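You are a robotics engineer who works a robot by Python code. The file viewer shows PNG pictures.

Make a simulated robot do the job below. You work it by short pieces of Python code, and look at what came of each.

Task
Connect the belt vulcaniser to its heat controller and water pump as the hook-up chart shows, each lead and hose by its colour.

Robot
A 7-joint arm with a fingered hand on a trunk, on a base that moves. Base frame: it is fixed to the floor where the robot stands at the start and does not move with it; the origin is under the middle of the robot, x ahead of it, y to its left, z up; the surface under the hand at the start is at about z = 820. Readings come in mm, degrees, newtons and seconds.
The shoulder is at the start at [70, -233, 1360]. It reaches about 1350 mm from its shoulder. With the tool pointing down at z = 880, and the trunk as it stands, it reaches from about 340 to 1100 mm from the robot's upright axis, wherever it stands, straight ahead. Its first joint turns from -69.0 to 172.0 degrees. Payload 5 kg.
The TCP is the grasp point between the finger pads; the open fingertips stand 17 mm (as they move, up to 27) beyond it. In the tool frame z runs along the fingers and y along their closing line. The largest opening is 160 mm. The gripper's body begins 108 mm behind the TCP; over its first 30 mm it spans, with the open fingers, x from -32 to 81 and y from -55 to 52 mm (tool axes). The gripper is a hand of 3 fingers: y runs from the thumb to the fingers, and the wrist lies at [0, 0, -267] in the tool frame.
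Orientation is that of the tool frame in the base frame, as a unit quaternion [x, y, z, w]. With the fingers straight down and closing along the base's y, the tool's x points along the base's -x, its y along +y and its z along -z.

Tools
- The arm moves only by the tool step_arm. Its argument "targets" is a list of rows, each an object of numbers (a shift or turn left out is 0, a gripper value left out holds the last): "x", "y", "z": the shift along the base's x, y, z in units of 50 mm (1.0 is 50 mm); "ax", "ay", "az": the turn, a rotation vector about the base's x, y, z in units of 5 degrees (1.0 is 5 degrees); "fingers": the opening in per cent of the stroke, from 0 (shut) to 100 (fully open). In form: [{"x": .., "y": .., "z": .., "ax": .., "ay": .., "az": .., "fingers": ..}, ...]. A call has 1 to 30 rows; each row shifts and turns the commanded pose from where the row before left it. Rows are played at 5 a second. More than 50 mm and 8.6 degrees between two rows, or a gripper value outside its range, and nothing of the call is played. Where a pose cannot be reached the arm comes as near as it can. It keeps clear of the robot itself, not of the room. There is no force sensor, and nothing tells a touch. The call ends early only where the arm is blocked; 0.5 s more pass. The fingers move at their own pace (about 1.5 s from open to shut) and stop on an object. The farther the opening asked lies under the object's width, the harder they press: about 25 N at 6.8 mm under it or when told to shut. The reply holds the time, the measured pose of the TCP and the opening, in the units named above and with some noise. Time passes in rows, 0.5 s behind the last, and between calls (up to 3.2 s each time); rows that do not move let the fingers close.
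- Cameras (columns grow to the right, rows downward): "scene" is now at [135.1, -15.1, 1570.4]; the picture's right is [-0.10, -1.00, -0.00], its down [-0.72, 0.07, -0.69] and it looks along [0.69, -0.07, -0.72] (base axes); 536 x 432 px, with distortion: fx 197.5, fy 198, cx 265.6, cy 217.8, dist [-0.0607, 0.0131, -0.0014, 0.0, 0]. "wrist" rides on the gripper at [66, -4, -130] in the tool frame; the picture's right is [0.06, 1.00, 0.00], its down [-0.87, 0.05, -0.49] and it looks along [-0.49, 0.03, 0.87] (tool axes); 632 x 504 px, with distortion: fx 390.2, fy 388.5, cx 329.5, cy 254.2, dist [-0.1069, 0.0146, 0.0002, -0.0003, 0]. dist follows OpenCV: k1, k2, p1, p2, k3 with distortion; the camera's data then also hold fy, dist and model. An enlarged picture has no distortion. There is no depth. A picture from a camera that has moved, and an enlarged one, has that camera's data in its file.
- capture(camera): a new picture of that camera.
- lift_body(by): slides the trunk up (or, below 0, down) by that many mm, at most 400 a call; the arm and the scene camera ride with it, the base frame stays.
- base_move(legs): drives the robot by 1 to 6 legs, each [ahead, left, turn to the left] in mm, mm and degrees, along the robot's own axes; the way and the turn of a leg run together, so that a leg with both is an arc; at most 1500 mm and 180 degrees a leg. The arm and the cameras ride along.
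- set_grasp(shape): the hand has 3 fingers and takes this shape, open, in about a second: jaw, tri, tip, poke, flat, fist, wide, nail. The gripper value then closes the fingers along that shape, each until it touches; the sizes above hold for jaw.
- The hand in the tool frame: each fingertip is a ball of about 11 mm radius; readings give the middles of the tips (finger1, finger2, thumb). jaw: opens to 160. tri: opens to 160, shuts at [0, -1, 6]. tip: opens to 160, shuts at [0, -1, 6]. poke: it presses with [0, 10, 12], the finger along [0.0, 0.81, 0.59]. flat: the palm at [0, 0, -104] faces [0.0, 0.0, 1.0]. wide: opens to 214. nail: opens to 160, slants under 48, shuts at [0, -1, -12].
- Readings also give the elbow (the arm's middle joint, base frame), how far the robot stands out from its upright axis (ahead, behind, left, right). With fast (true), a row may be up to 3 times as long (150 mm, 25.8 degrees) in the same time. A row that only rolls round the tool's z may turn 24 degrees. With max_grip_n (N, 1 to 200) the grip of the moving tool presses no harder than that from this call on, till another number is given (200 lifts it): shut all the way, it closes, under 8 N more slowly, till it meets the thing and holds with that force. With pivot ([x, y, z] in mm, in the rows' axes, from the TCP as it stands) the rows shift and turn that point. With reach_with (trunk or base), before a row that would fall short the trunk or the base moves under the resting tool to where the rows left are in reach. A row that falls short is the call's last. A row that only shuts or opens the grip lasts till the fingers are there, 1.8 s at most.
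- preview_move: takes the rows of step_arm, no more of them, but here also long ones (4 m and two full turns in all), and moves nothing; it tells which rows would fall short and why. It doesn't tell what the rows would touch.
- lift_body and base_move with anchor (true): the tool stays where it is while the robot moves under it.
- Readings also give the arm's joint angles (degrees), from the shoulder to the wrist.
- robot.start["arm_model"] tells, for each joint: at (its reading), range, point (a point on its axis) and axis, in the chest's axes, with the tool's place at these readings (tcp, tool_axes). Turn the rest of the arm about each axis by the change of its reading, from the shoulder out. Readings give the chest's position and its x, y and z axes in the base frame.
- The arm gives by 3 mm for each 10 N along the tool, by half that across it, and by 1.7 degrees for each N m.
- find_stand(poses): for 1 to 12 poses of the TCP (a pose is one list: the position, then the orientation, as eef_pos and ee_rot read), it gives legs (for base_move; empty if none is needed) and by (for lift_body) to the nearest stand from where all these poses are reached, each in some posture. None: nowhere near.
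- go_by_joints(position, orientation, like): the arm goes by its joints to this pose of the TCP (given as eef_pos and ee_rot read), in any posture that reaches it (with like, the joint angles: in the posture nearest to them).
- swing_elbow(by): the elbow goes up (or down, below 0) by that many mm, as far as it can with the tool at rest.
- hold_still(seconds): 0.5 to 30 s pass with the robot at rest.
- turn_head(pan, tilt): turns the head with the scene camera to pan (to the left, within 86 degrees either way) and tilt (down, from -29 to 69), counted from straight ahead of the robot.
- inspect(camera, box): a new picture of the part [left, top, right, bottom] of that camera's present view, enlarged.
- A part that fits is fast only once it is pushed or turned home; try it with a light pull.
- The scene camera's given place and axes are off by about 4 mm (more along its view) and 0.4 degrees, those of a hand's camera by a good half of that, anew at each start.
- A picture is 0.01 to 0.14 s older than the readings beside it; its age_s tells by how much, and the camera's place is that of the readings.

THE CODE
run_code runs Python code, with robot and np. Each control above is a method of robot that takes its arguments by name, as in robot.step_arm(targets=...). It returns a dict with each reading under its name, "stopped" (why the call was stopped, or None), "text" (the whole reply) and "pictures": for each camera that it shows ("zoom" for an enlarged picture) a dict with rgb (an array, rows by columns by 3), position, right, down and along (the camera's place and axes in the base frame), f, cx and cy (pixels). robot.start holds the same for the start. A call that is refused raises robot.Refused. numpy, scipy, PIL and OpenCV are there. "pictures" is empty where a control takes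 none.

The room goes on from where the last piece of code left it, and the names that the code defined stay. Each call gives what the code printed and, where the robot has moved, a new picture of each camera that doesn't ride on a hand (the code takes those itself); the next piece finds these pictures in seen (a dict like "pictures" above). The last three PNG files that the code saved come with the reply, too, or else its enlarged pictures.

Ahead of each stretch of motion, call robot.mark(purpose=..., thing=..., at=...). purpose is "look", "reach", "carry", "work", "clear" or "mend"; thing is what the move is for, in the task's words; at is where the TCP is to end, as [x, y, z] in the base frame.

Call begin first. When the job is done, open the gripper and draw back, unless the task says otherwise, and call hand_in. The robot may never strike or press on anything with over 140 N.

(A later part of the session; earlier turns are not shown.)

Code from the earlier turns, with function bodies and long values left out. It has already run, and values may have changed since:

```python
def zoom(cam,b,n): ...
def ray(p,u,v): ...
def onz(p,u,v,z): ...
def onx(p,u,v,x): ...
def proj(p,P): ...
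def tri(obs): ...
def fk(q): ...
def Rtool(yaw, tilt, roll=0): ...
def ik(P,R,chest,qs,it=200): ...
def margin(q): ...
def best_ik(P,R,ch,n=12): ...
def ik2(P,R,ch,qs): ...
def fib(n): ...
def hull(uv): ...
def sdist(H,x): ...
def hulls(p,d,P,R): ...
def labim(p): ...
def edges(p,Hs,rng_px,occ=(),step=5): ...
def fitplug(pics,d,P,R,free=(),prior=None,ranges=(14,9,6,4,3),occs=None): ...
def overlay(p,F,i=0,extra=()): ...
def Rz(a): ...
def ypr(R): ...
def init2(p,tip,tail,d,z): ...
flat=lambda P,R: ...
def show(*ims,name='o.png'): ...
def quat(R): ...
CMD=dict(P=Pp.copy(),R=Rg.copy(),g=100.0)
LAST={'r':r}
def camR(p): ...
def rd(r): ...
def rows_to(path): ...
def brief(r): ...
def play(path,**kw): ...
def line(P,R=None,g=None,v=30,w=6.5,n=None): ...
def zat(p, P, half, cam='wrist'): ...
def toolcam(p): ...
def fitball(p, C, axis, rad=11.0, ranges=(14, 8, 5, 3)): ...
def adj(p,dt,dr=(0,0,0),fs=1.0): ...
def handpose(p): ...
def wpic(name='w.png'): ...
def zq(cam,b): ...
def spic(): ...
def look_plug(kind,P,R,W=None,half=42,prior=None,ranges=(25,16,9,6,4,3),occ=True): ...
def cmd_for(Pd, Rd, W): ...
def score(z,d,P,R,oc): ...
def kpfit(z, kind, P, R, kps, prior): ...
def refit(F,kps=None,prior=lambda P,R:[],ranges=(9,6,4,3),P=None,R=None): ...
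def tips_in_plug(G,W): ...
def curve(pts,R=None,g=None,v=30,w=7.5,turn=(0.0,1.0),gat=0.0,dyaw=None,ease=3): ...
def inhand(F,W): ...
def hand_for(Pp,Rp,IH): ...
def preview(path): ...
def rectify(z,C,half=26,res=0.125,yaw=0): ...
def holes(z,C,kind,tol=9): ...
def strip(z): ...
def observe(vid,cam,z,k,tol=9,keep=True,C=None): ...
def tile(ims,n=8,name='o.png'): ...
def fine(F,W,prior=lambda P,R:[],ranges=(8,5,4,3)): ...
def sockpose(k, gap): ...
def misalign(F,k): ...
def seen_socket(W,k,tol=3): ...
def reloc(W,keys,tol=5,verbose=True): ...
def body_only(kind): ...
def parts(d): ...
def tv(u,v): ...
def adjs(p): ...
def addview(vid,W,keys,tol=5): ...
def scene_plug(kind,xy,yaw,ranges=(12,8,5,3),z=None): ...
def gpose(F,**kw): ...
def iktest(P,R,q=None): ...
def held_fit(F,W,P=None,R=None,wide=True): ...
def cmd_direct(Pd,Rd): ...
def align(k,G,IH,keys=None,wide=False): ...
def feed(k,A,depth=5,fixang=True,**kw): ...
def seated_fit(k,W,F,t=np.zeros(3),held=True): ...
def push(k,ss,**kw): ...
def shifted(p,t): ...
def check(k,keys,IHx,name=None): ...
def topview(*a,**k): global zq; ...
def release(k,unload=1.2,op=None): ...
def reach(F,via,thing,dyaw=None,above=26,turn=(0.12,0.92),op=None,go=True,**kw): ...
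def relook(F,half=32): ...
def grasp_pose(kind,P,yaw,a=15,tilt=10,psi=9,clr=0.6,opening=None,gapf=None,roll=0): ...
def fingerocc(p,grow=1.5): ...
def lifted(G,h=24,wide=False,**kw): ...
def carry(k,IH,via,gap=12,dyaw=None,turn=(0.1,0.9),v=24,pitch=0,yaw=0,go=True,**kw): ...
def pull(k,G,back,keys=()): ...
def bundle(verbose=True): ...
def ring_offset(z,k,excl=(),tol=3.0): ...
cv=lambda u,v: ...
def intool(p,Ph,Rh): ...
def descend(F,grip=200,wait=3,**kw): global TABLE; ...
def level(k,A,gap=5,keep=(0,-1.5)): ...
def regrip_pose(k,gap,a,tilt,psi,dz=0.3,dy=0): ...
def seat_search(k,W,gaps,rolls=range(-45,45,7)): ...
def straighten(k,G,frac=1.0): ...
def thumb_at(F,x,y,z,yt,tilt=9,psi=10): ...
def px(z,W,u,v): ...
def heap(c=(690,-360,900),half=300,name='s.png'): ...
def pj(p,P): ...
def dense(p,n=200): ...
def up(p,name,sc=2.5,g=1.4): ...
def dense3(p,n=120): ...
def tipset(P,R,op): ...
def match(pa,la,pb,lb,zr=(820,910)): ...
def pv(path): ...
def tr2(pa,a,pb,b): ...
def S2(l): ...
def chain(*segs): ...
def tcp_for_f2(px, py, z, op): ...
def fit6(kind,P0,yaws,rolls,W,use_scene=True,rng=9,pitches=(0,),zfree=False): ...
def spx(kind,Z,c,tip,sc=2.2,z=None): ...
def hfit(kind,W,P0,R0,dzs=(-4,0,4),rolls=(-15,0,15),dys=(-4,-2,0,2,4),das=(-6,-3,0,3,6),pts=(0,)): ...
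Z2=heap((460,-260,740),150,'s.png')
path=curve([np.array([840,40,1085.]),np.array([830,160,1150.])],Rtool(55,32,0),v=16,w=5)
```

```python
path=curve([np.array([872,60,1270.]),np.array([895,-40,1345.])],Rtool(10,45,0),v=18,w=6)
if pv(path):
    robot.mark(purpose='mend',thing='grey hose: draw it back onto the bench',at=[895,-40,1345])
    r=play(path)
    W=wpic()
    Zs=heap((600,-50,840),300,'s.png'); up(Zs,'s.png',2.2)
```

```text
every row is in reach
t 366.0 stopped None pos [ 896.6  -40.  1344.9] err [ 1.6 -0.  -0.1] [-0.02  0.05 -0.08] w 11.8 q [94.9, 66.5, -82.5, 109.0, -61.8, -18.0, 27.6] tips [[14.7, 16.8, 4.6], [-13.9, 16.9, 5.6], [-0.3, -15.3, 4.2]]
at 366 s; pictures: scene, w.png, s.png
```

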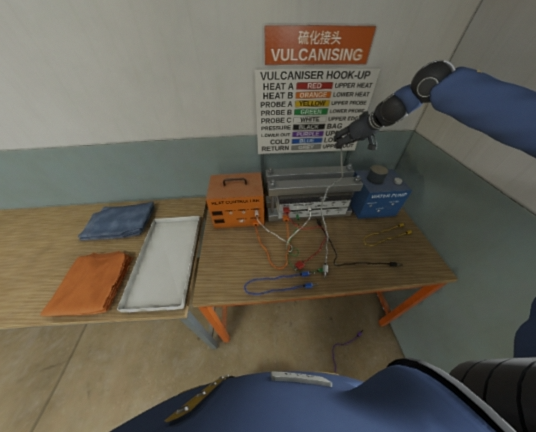

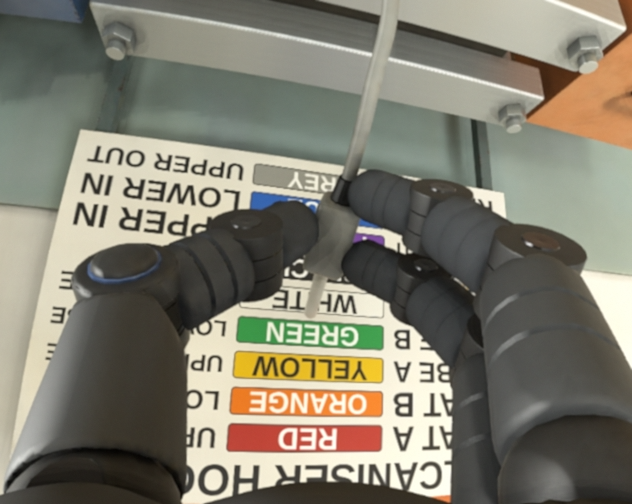

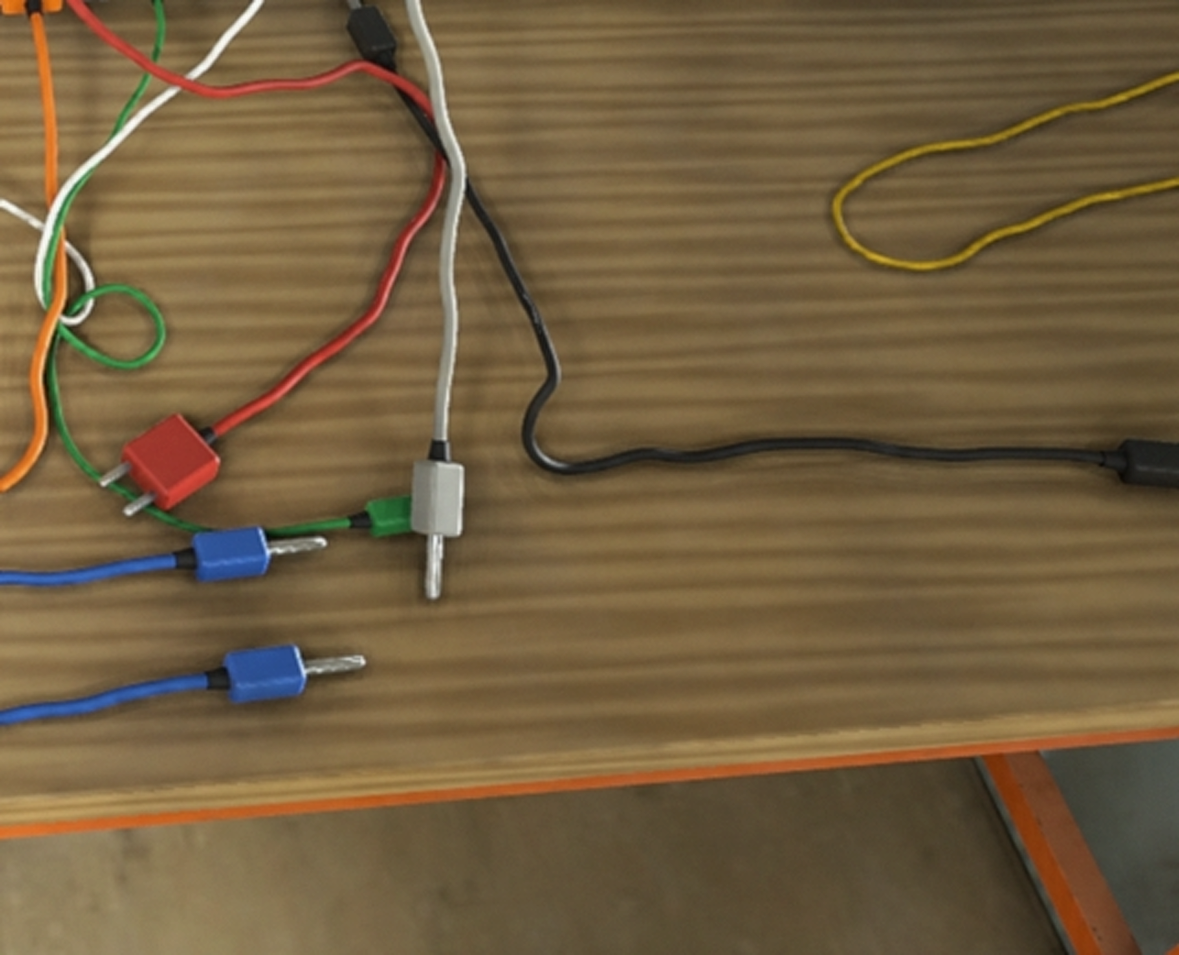

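```python
path=chain(([np.array([770,-325,1300.]),np.array([625,-565,1180.])],Rtool(-75,38,0),dict(v=28,w=7)),
           ([np.array([615,-560,1030.]),np.array([618,-520,930.])],Rtool(-92,15,0),dict(v=24,w=6,ease=2)))
if pv(path):
    robot.mark(purpose='mend',thing='grey hose: lay it on the bench',at=[620,-490,845])
    r=play(path)
    W=wpic()
    Zs=heap((620,-270,840),330,'s.png'); up(Zs,'s.png',2.2)
```

```text
every row is in reach
t 374.7 stopped None pos [ 618.1 -519.8  929.8] err [ 0.1  0.2 -0.2] [-0.11  0.21 -0.15] w 11.5 q [87.1, 76.0, -114.0, 76.7, -64.7, -10.3, 94.2] tips [[14.7, 16.8, 4.6], [-13.9, 16.9, 5.6], [-0.3, -15.3, 4.2]]
at 375 s; pictures: scene, w.png, s.png
```

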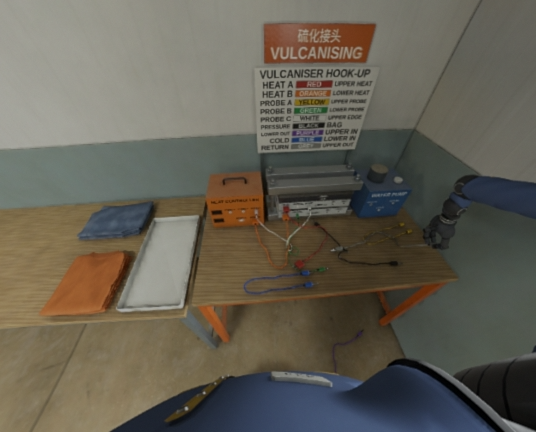

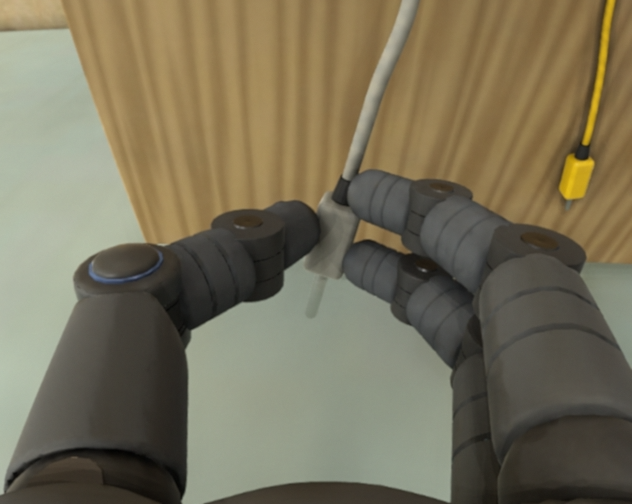

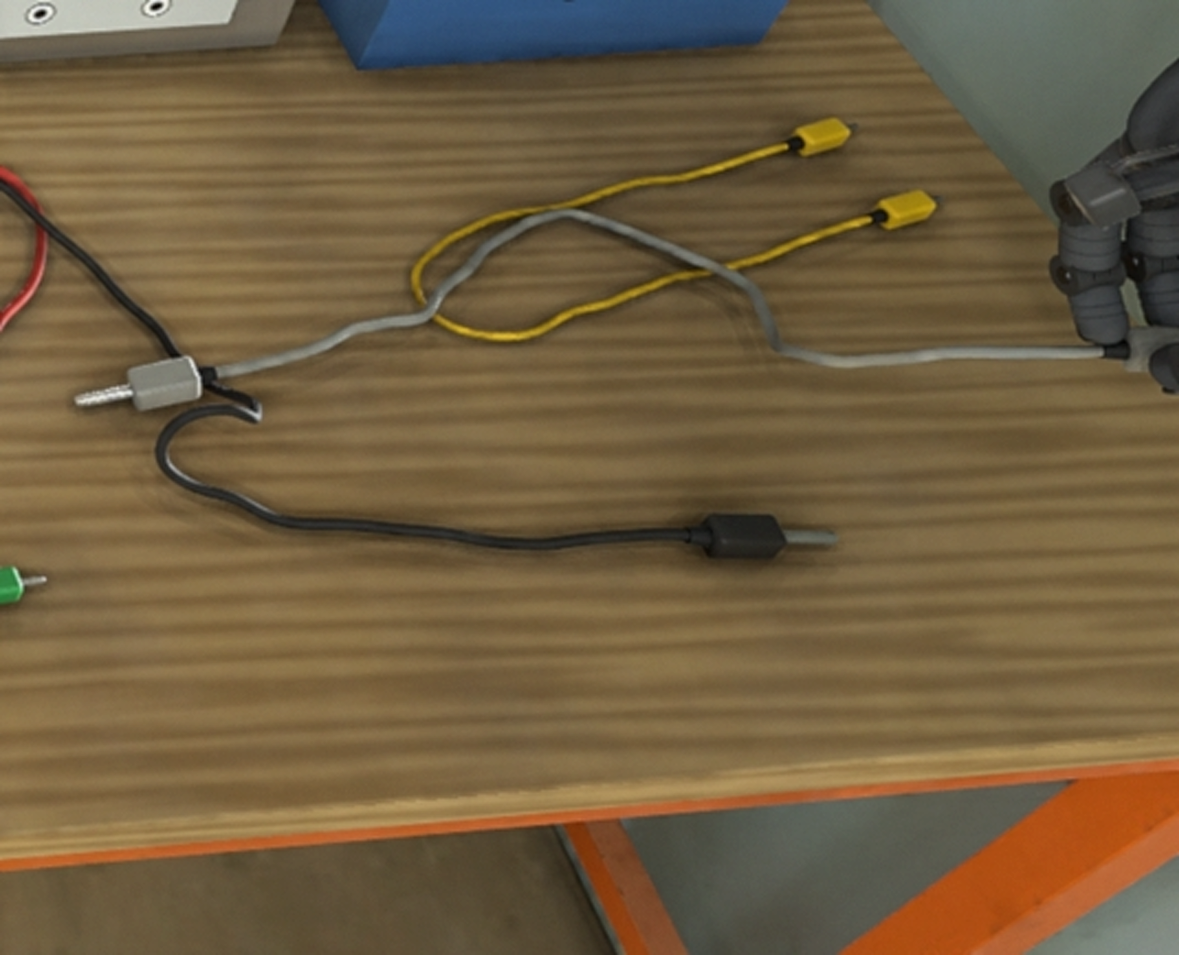

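```python
Rr=Rtool(-100,5,0); Pr=np.array([580,-522,846.])
path=curve([np.array([592,-524,880.]),Pr],Rr,v=16,w=6,ease=2)
path+=[(Pr,Rr,21),(Pr,Rr,21),(Pr+[0,0,10],Rr,21),(Pr+[0,2,30],Rr,21),(Pr+[4,10,60],Rr,21)]
if pv(path):
    r=play(path)
    W=wpic()
    Zs=heap((680,-250,840),340,'s.png'); up(Zs,'s.png',2.2)
    Z2=zq('scene',[315,315,385,385]); up(Z2,'f.png',2,1.8)
```

```text
every row is in reach
t 378.4 stopped None pos [ 584.8 -511.9  904.3] err [ 0.8  0.1 -1.7] [-0.21 -0.09  0.1 ] w 34.2 q [84.2, 78.4, -113.1, 74.7, -62.3, 0.6, 97.9] tips [[15.1, 27.9, 6.5], [-14.7, 27.1, 5.8], [0.1, -28.7, 5.4]]
at 378 s; pictures: scene, w.png, s.png, f.png
```

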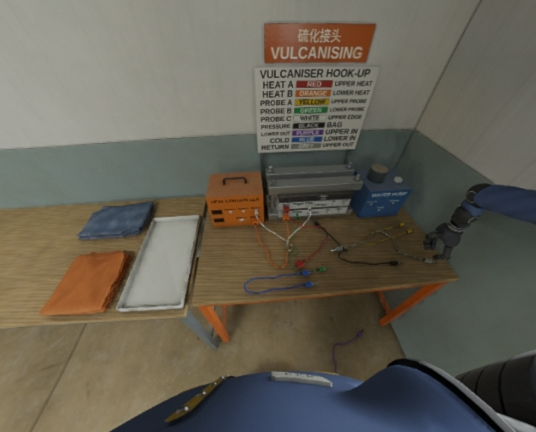

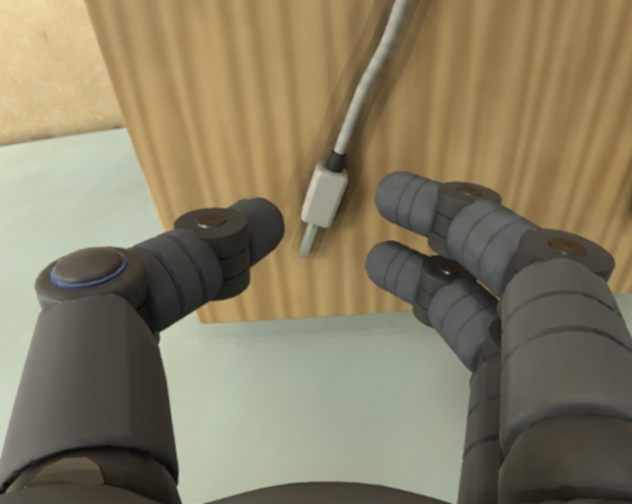

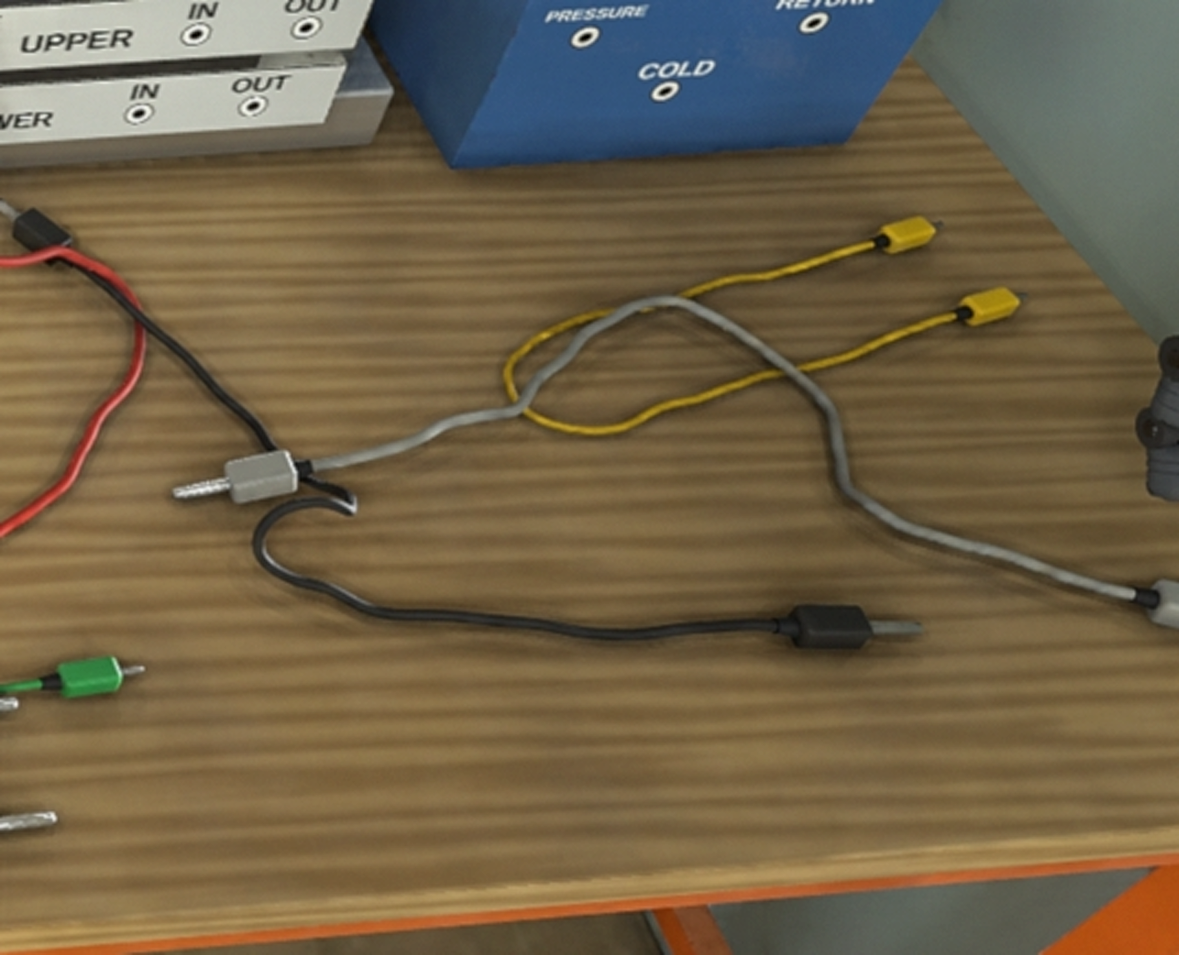

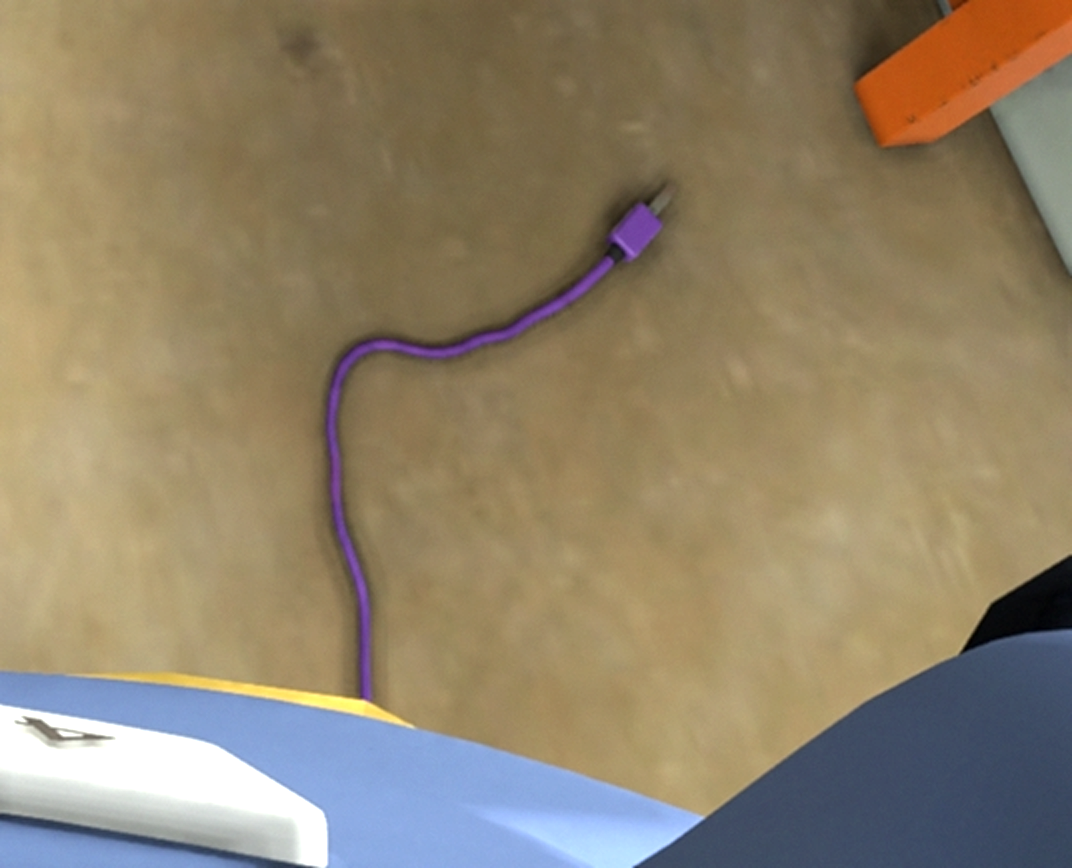

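```python
Za=adjs(Z2); print('purple plug',np.round(onz(Za,635/2,232/2,9)),'tip',np.round(onz(Za,668/2,188/2,9)),'bend',np.round(onz(Za,350/2,360/2,3)),'last',np.round(onz(Za,366/2,695/2,3)))
Zs0=adjs(Zs)
for p in [(140,315),(200,375),(262,435),(340,495)]: print(p,np.round(onz(Zs0,p[0]/2.2,p[1]/2.2,835)))
path=curve([np.array([620,-430,985.]),np.array([720,-160,985.]),np.array([765,-70,915.])],Rtool(25,0,0),g=14,gat=0.3,v=32,w=8,turn=(0.1,0.9))
if pv(path):
    robot.mark(purpose='mend',thing='black hose: draw its end out of the red lead',at=[770,-65,845])
    r=play(path)
    W=wpic()
    Zs=heap((740,-50,840),200,'s.png'); up(Zs,'s.png',2.2)
```

```text
purple plug [ 445. -390.    9.] tip [ 468. -424.    9.] bend [ 395. -176.    3.] last [ 228. -126.    3.]
(140, 315) [831. -56. 835.]
(200, 375) [785. -75. 835.]
(262, 435) [740. -95. 835.]
(340, 495) [ 698. -122.  835.]
every row is in reach
t 383.2 stopped None pos [765.7 -71.1 913.3] err [ 0.7 -1.1 -1.7] [-0.14  0.09  0.07] w 22.9 q [88.0, 51.9, -114.4, 90.3, -64.1, -1.8, 13.2] tips [[14.8, 22.2, 5.8], [-15.1, 21.2, 6.1], [-0.6, -22.7, 5.0]]
at 383 s; pictures: scene, w.png, s.png
```

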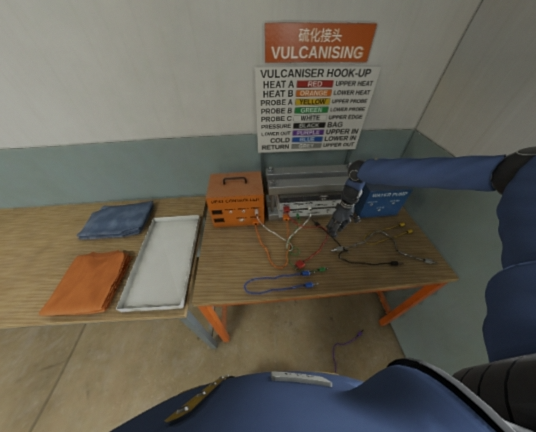

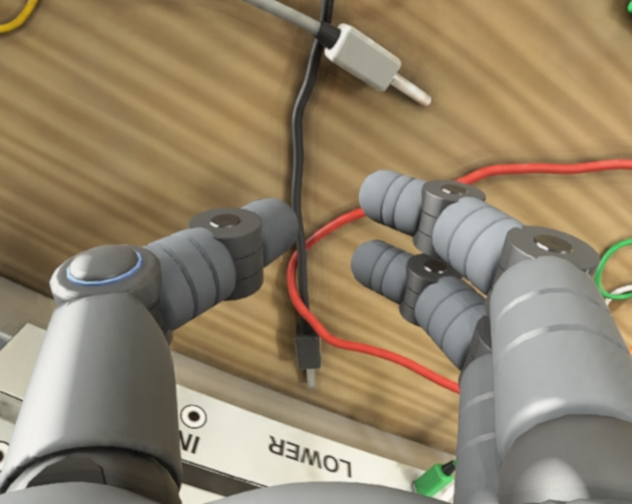

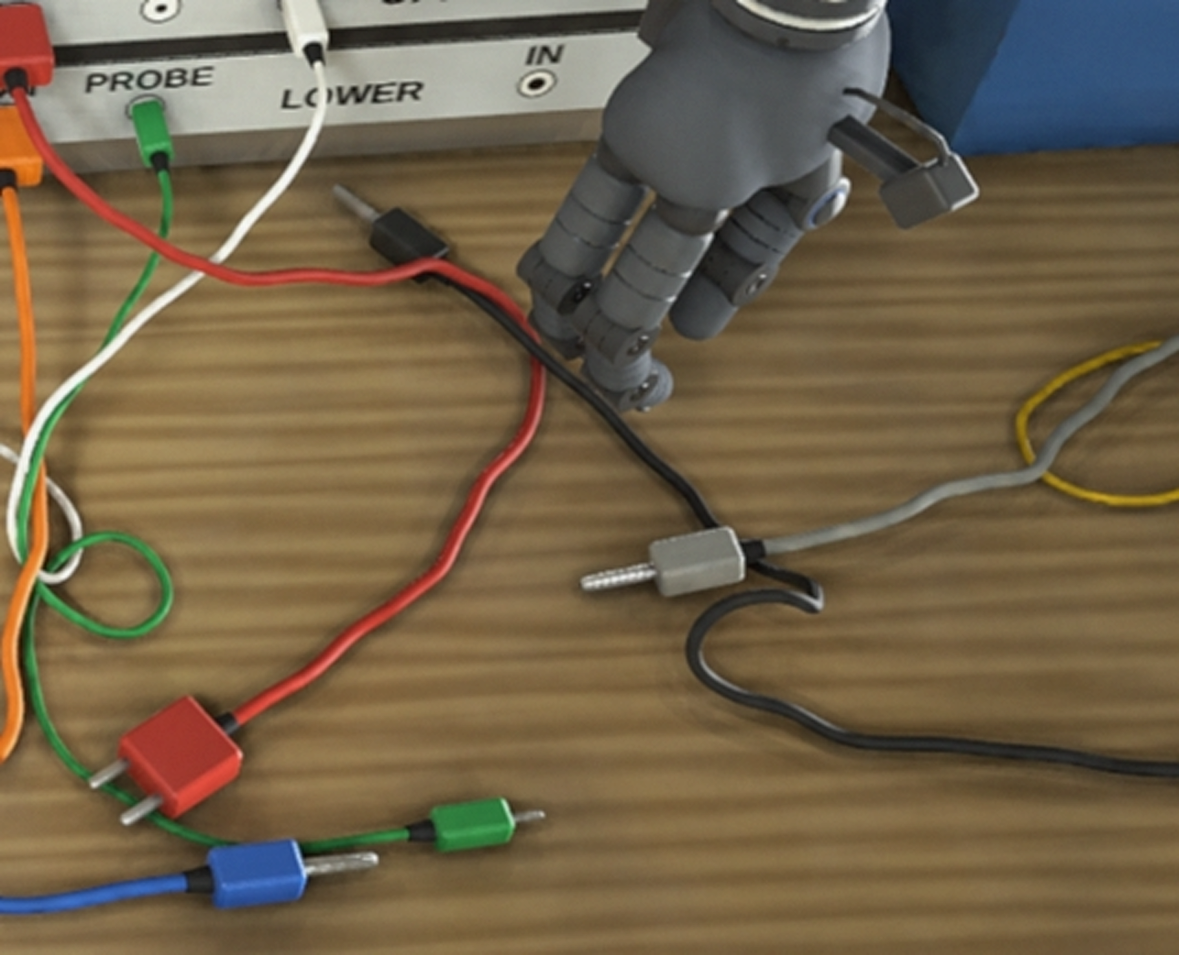

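```python
Zs0=adjs(Zs)
k4=match(W,[(313,70),(300,105),(297,140),(297,175),(299,210),(302,245),(304,290),(305,325)],Zs0,S2([(440,272),(490,305),(540,355),(600,405),(645,455),(690,495),(715,527),(760,565),(805,585)]),(820,900))
print(np.round(k4))
r4=match(W,[(355,215),(320,235),(295,262),(297,300),(325,338),(370,350),(410,365)],Zs0,S2([(250,277),(370,277),(430,265),(490,290),(533,335),(535,400),(510,450),(470,510),(440,575)]),(820,930)); print(np.round(r4))
print('Ga',np.round(tr2(W,(328,36),Zs0,(752/2.2,550/2.2))),np.round(tr2(W,(428,100),Zs0,(585/2.2,583/2.2))),'K1',np.round(tr2(W,(311,384),Zs0,(337/2.2,189/2.2))))
```

```text
[[ 723. -103.  833.]
 [ 742. -101.  827.]
 [ 760.  -94.  828.]
 [ 778.  -85.  828.]
 [ 795.  -74.  834.]
 [ 814.  -62.  836.]
 [ 842.  -47.  838.]
 [ 867.  -33.  840.]]
[[787. -40. 820.]
 [810. -53. 820.]
 [833. -59. 826.]
 [848. -49. 844.]
 [853. -25. 863.]
 [824. -13. 894.]
 [808.  -3. 914.]]
Ga [ 706. -102.  850.] [709. -40. 830.] K1 [938.   4. 826.]
at 383 s; pictures: none, as the robot has not moved
```

```python
Ph,Rh=handpose(W); off=CMD['P']-Ph; print(off)
c=np.ravel(onz(W,297.5,186,829.5)); print(c)
Rk=Rtool(31,0,0); Pk=np.r_[c[:2]+off[:2],837.8]
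path=[(CMD['P']+(Pk-CMD['P'])*np.array([a,a,s]),Rk,13) for a,s in ((.4,.15),(.8,.4),(1,.68),(1,.9),(1,1))]+[(Pk,Rk,0)]*3+[(Pk+[-3,0,8],Rk,0),(Pk+[-10,0,20],Rk,0)]
r=play(path,max_grip_n=25)
W=wpic()
```

```text
[-1.83 -0.23  1.56]
[783.8  -81.36 829.5 ]
t 387.0 stopped None pos [773.9 -83.5 857.6] err [ 1.93 -1.91 -0.2 ] [ 0.03 -0.11  0.1 ] w 0.0 q [84.2, 50.0, -116.1, 85.0, -59.3, -1.5, 4.4] tips [[15.7, 4.8, 4.8], [-15.4, 3.1, 5.3], [-0.5, -1.1, 2.3]]
at 387 s; pictures: scene, w.png
```

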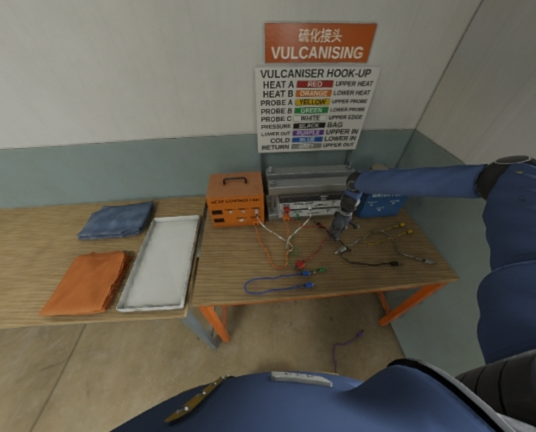

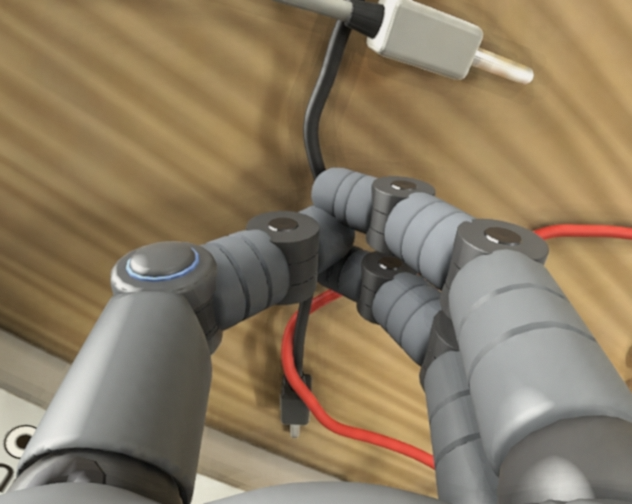

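```python
path=curve([np.array([745,-88,915.]),np.array([680,-105,935.])],Rtool(31,0,0),g=15,v=22,w=8,ease=2)
robot.mark(purpose='mend',thing='black hose: draw its end out of the red lead',at=[670,-105,870])
r=play(path)
W=wpic()
Zs=heap((690,-100,840),120,'s.png'); up(Zs,'s.png',2.2)
```

```text
t 389.4 stopped None pos [ 680.9 -104.4  933.7] err [ 0.9  0.6 -1.3] [-0.05 -0.25 -0.04] w 24.4 q [90.9, 61.2, -116.4, 102.0, -64.6, -5.3, 8.5] tips [[15.4, 22.7, 6.3], [-15.8, 22.4, 5.8], [-0.3, -24.9, 4.9]]
at 389 s; pictures: scene, w.png, s.png
```

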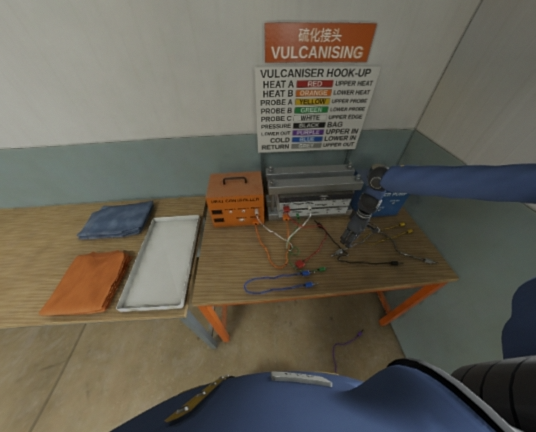

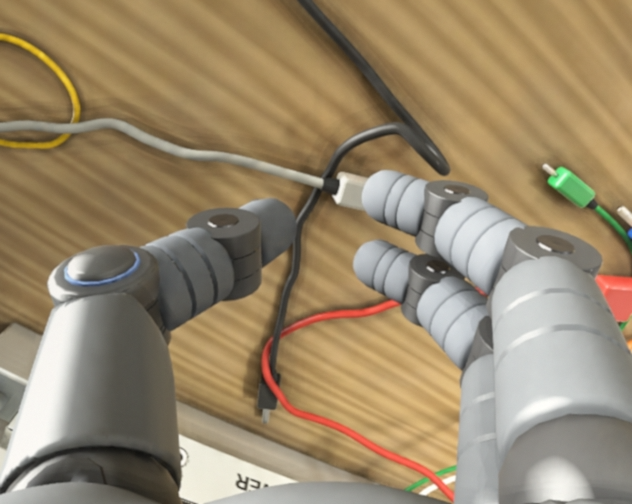

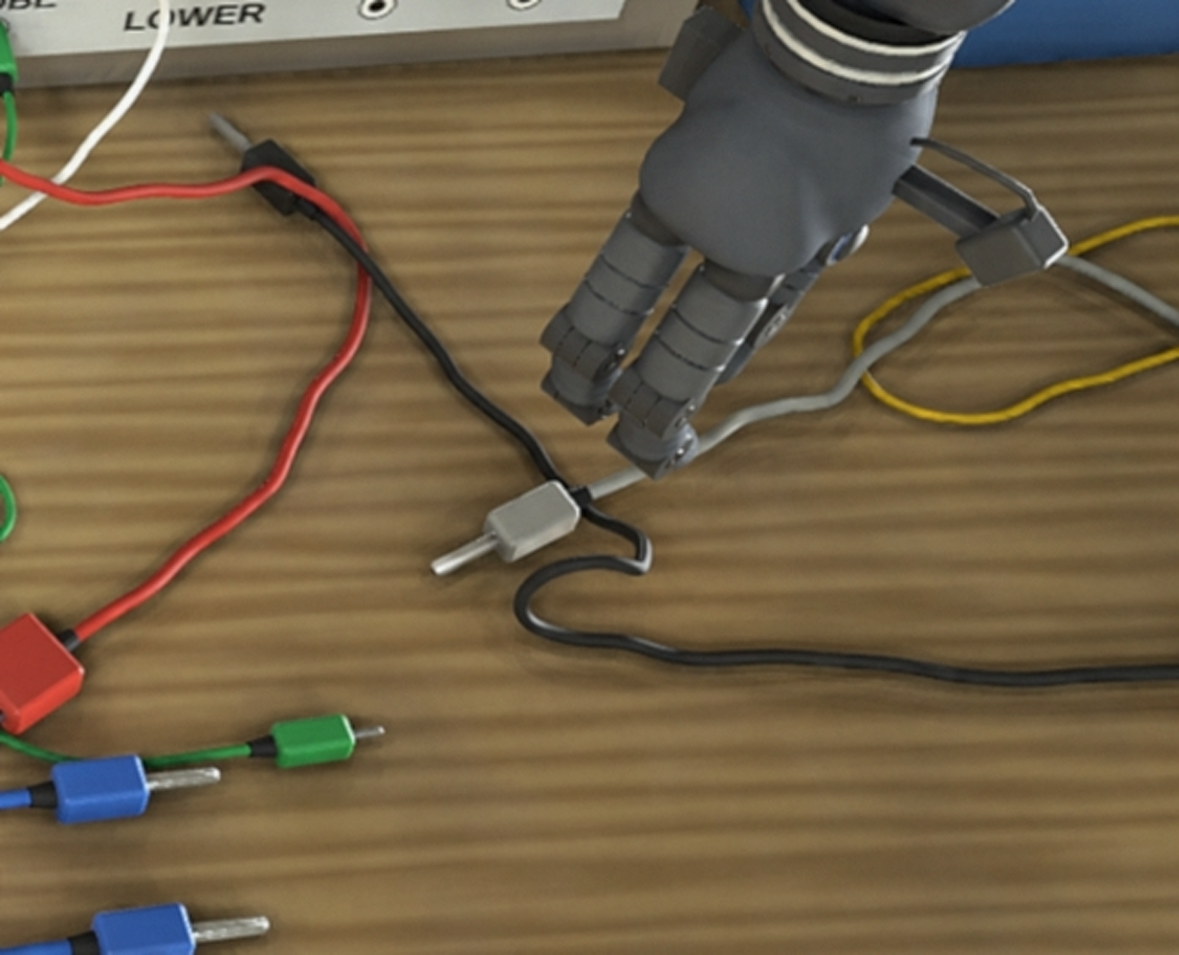

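```python
Zs0=adjs(Zs)
k4=match(W,[(333,165),(345,148),(365,136),(385,130),(402,130)],Zs0,S2([(585,508),(620,527),(643,545),(643,563),(615,563),(590,562)]),(820,920)); print(np.round(k4))
k5=match(W,[(402,130),(415,142),(430,158),(442,169)],Zs0,S2([(643,563),(615,563),(570,564),(535,580),(521,605)]),(820,920)); print(np.round(k5))
k6=match(W,[(440,160),(420,130),(380,88),(340,40)],Zs0,S2([(521,605),(535,628),(580,638),(630,644),(680,657),(780,657)]),(815,920)); print(np.round(k6))
Zw=zq('wrist',[310,90,470,218]); up(Zw,'zw.png',1.4,1.4)
```

```text
[[ 676. -103.  852.]
 [ 663. -104.  856.]
 [ 651.  -99.  860.]
 [ 642.  -95.  870.]
 [ 636.  -90.  878.]]
[[636. -91. 880.]
 [636. -84. 888.]
 [638. -74. 889.]
 [639. -67. 890.]]
[[ 639.  -53.  846.]
 [ 632.  -73.  845.]
 [ 628. -104.  836.]
 [ 620. -137.  834.]]
at 389 s; pictures: zw.png
```

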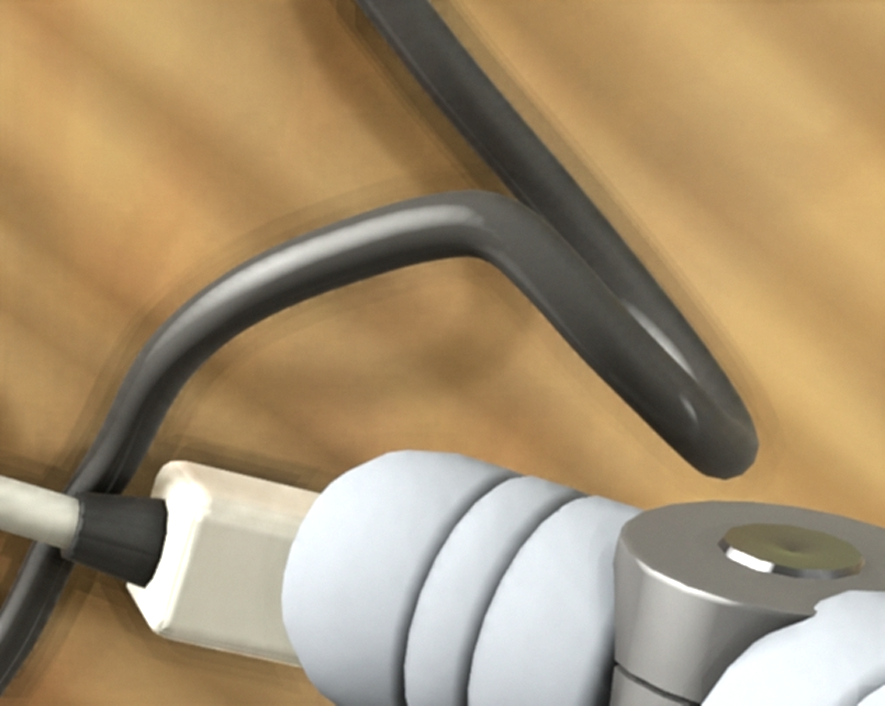

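```python
print(CMD['P'], LAST['r']['eef_pos'], LAST['r']['time_s'])
ck=np.array([636.5,-77,887.]); Rk=Rtool(80,0,0)
Pk=ck-Rk@[0,0,3.0]
path=curve([np.array([648,-84,936.]),Pk+[0,0,30]],Rk,g=16,v=16,w=8,ease=2)
if pv(path):
    robot.mark(purpose='mend',thing='black hose: draw its end out of the red lead',at=[float(x) for x in Pk])
    Wold=W
    r=play(path)
    W=wpic()
```

```text
[ 680. -105.  935.] [680.9, -104.4, 933.7] 389.4
every row is in reach
t 391.5 stopped None pos [634.6 -76.1 918.7] err [-1.9  0.9 -1.3] [0.25 0.06 0.02] w 25.7 q [92.9, 61.4, -121.9, 108.3, -61.5, -7.7, -35.6] tips [[15.4, 22.7, 6.3], [-14.8, 22.5, 6.0], [0.4, -25.7, 4.8]]
at 391 s; pictures: scene, w.png
```

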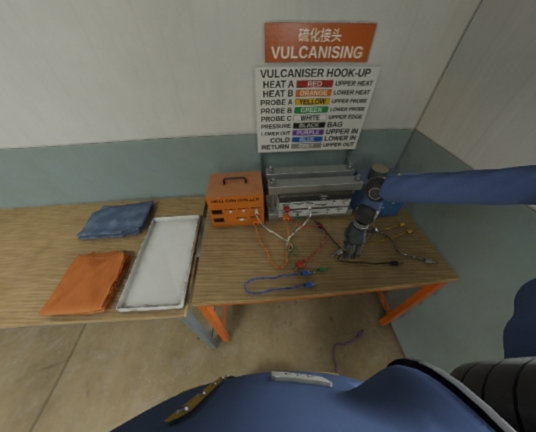

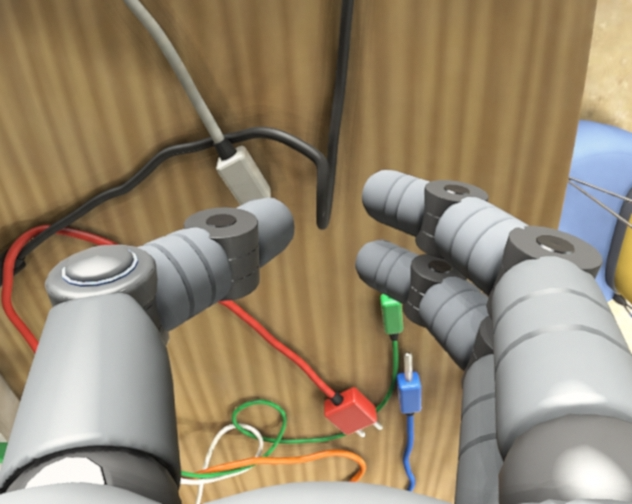

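```python
k5=match(Wold,[(385,130),(402,130),(415,142),(430,158)],W,[(270,133),(300,145),(318,157),(322,175),(322,200),(322,222)],(850,910)); print(np.round(k5,1))
print(np.round(pj(W,ck)))
```

```text
[[643.5 -90.5 850. ]
 [638.  -82.9 850. ]
 [638.4 -75.5 859. ]
 [639.1 -68.6 873.5]]
[325. 198.]
at 391 s; pictures: none, as the robot has not moved
```

```python
print('corner',np.round(tr2(W,(319,158),Zs0,(643/2.2,565/2.2))),np.round(tr2(W,(319,158),Wold,(402,130))))
k5=match(W,[(300,145),(318,157),(322,175),(322,190),(322,205),(322,220)],Zs0,S2([(620,527),(643,545),(643,563),(615,563),(570,564),(535,580),(521,605)]),(830,920)); print(np.round(k5))
Zw=zq('wrist',[270,120,380,240]); up(Zw,'zw.png',1.4,1.4)
print(Zw['f'],Zw['rgb'].shape)
```

```text
corner [640. -91. 877.] [650. -35. 668.]
[[646. -97. 866.]
 [638. -93. 875.]
 [637. -87. 884.]
 [637. -81. 887.]
 [638. -74. 888.]
 [639. -68. 890.]]
1604.6 (504, 632, 3)
at 391 s; pictures: zw.png
```

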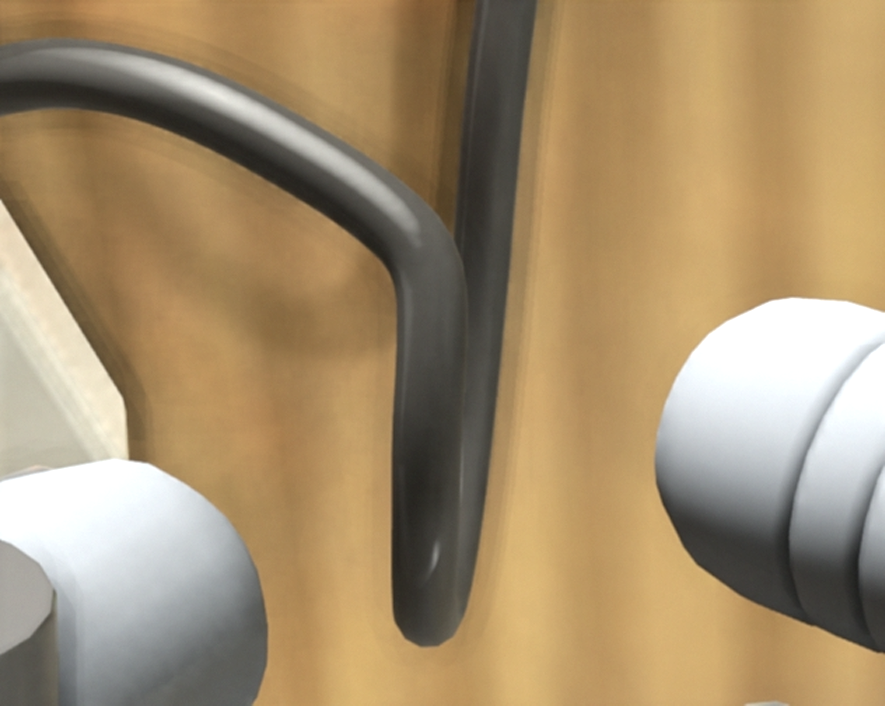

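```python
Pk=np.array([638.5,-77,887.5])
path=line(Pk,Rk,g=16,v=11)+[(Pk,Rk,0)]*3
r=play(path,max_grip_n=25)
print(r['fingertips'])
W=wpic('w0.png')
if r['fingertips'][2][1]<-6:
    path=curve([np.array([600,-80,915.]),np.array([545,-100,965.]),np.array([530,-120,1030.])],Rtool(95,0,0),g=0,v=16,w=5)
    if pv(path):
        r=play(path)
        W=wpic()
        Zs=heap((680,-100,860),260,'s.png'); up(Zs,'s.png',2.2)
```

```text
t 394.2 stopped None pos [638.7 -76.1 888.3] err [0.2 0.9 0.8] [0.25 0.06 0.02] w 0.0 q [89.9, 60.4, -121.9, 106.1, -59.0, -8.6, -36.7] tips [[14.8, 3.6, 6.3], [-14.3, 5.3, 7.0], [-0.1, -9.0, 6.7]]
[[14.8, 3.6, 6.3], [-14.3, 5.3, 7.0], [-0.1, -9.0, 6.7]]
every row is in reach
t 397.9 stopped None pos [ 529.9 -120.6 1029.4] err [-0.1 -0.6 -0.6] [ 0.33 -0.15 -0.06] w 0.0 q [101.9, 77.0, -118.9, 123.5, -73.8, -7.5, -50.0] tips [[14.5, 1.6, 5.4], [-14.6, 7.1, 6.6], [-0.1, -8.3, 5.9]]
at 398 s; pictures: scene, w0.png, w.png, s.png
```

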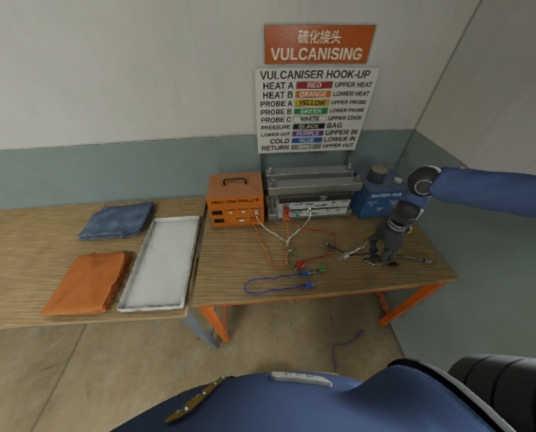

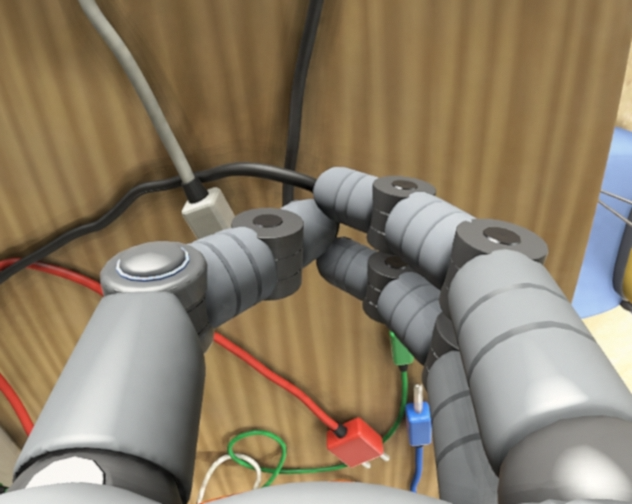

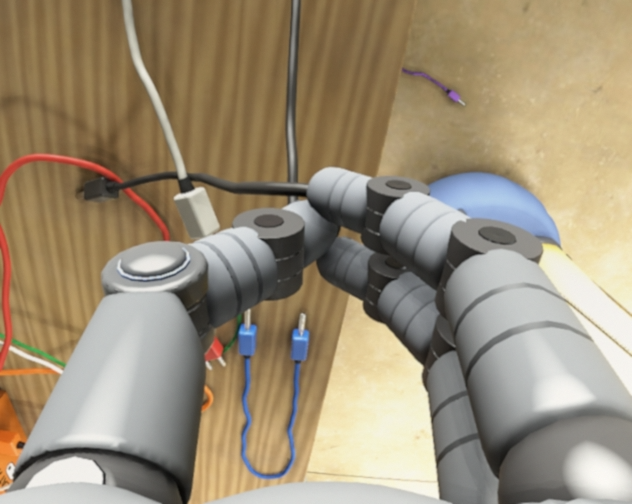

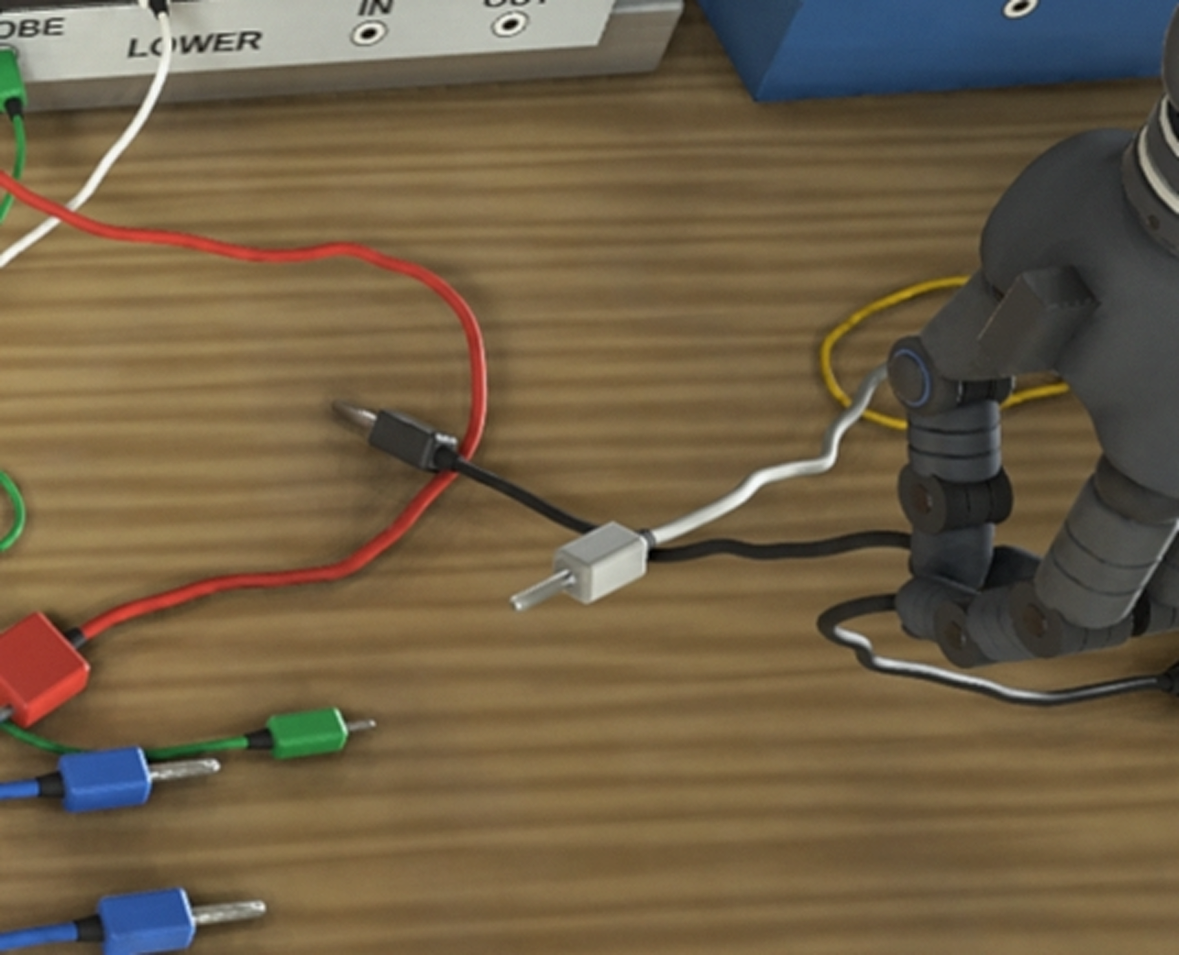

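```python
print('purple 2nd plug',np.round(onz(W,454,97,9)),np.round(onz(W,464,104,9)))
path=curve([np.array([525,-115,1100.]),np.array([530,-110,1175.])],Rtool(110,0,0),g=0,v=16,w=5)
if pv(path):
    r=play(path)
    W=wpic()
    Zs=heap((620,-170,920),300,'s.png'); up(Zs,'s.png',2.2)
```

```text
purple 2nd plug [175. -98.   9.] [141. -84.   9.]
every row is in reach
t 401.0 stopped None pos [ 529.  -109.4 1173.8] err [-1.   0.6 -1.2] [ 0.23  0.12 -0.21] w 0.0 q [127.0, 76.0, -127.3, 128.5, -83.9, 5.8, -59.8] tips [[15.0, 0.6, 5.1], [-14.6, 7.1, 6.6], [-0.1, -8.3, 5.9]]
at 401 s; pictures: scene, w.png, s.png
```

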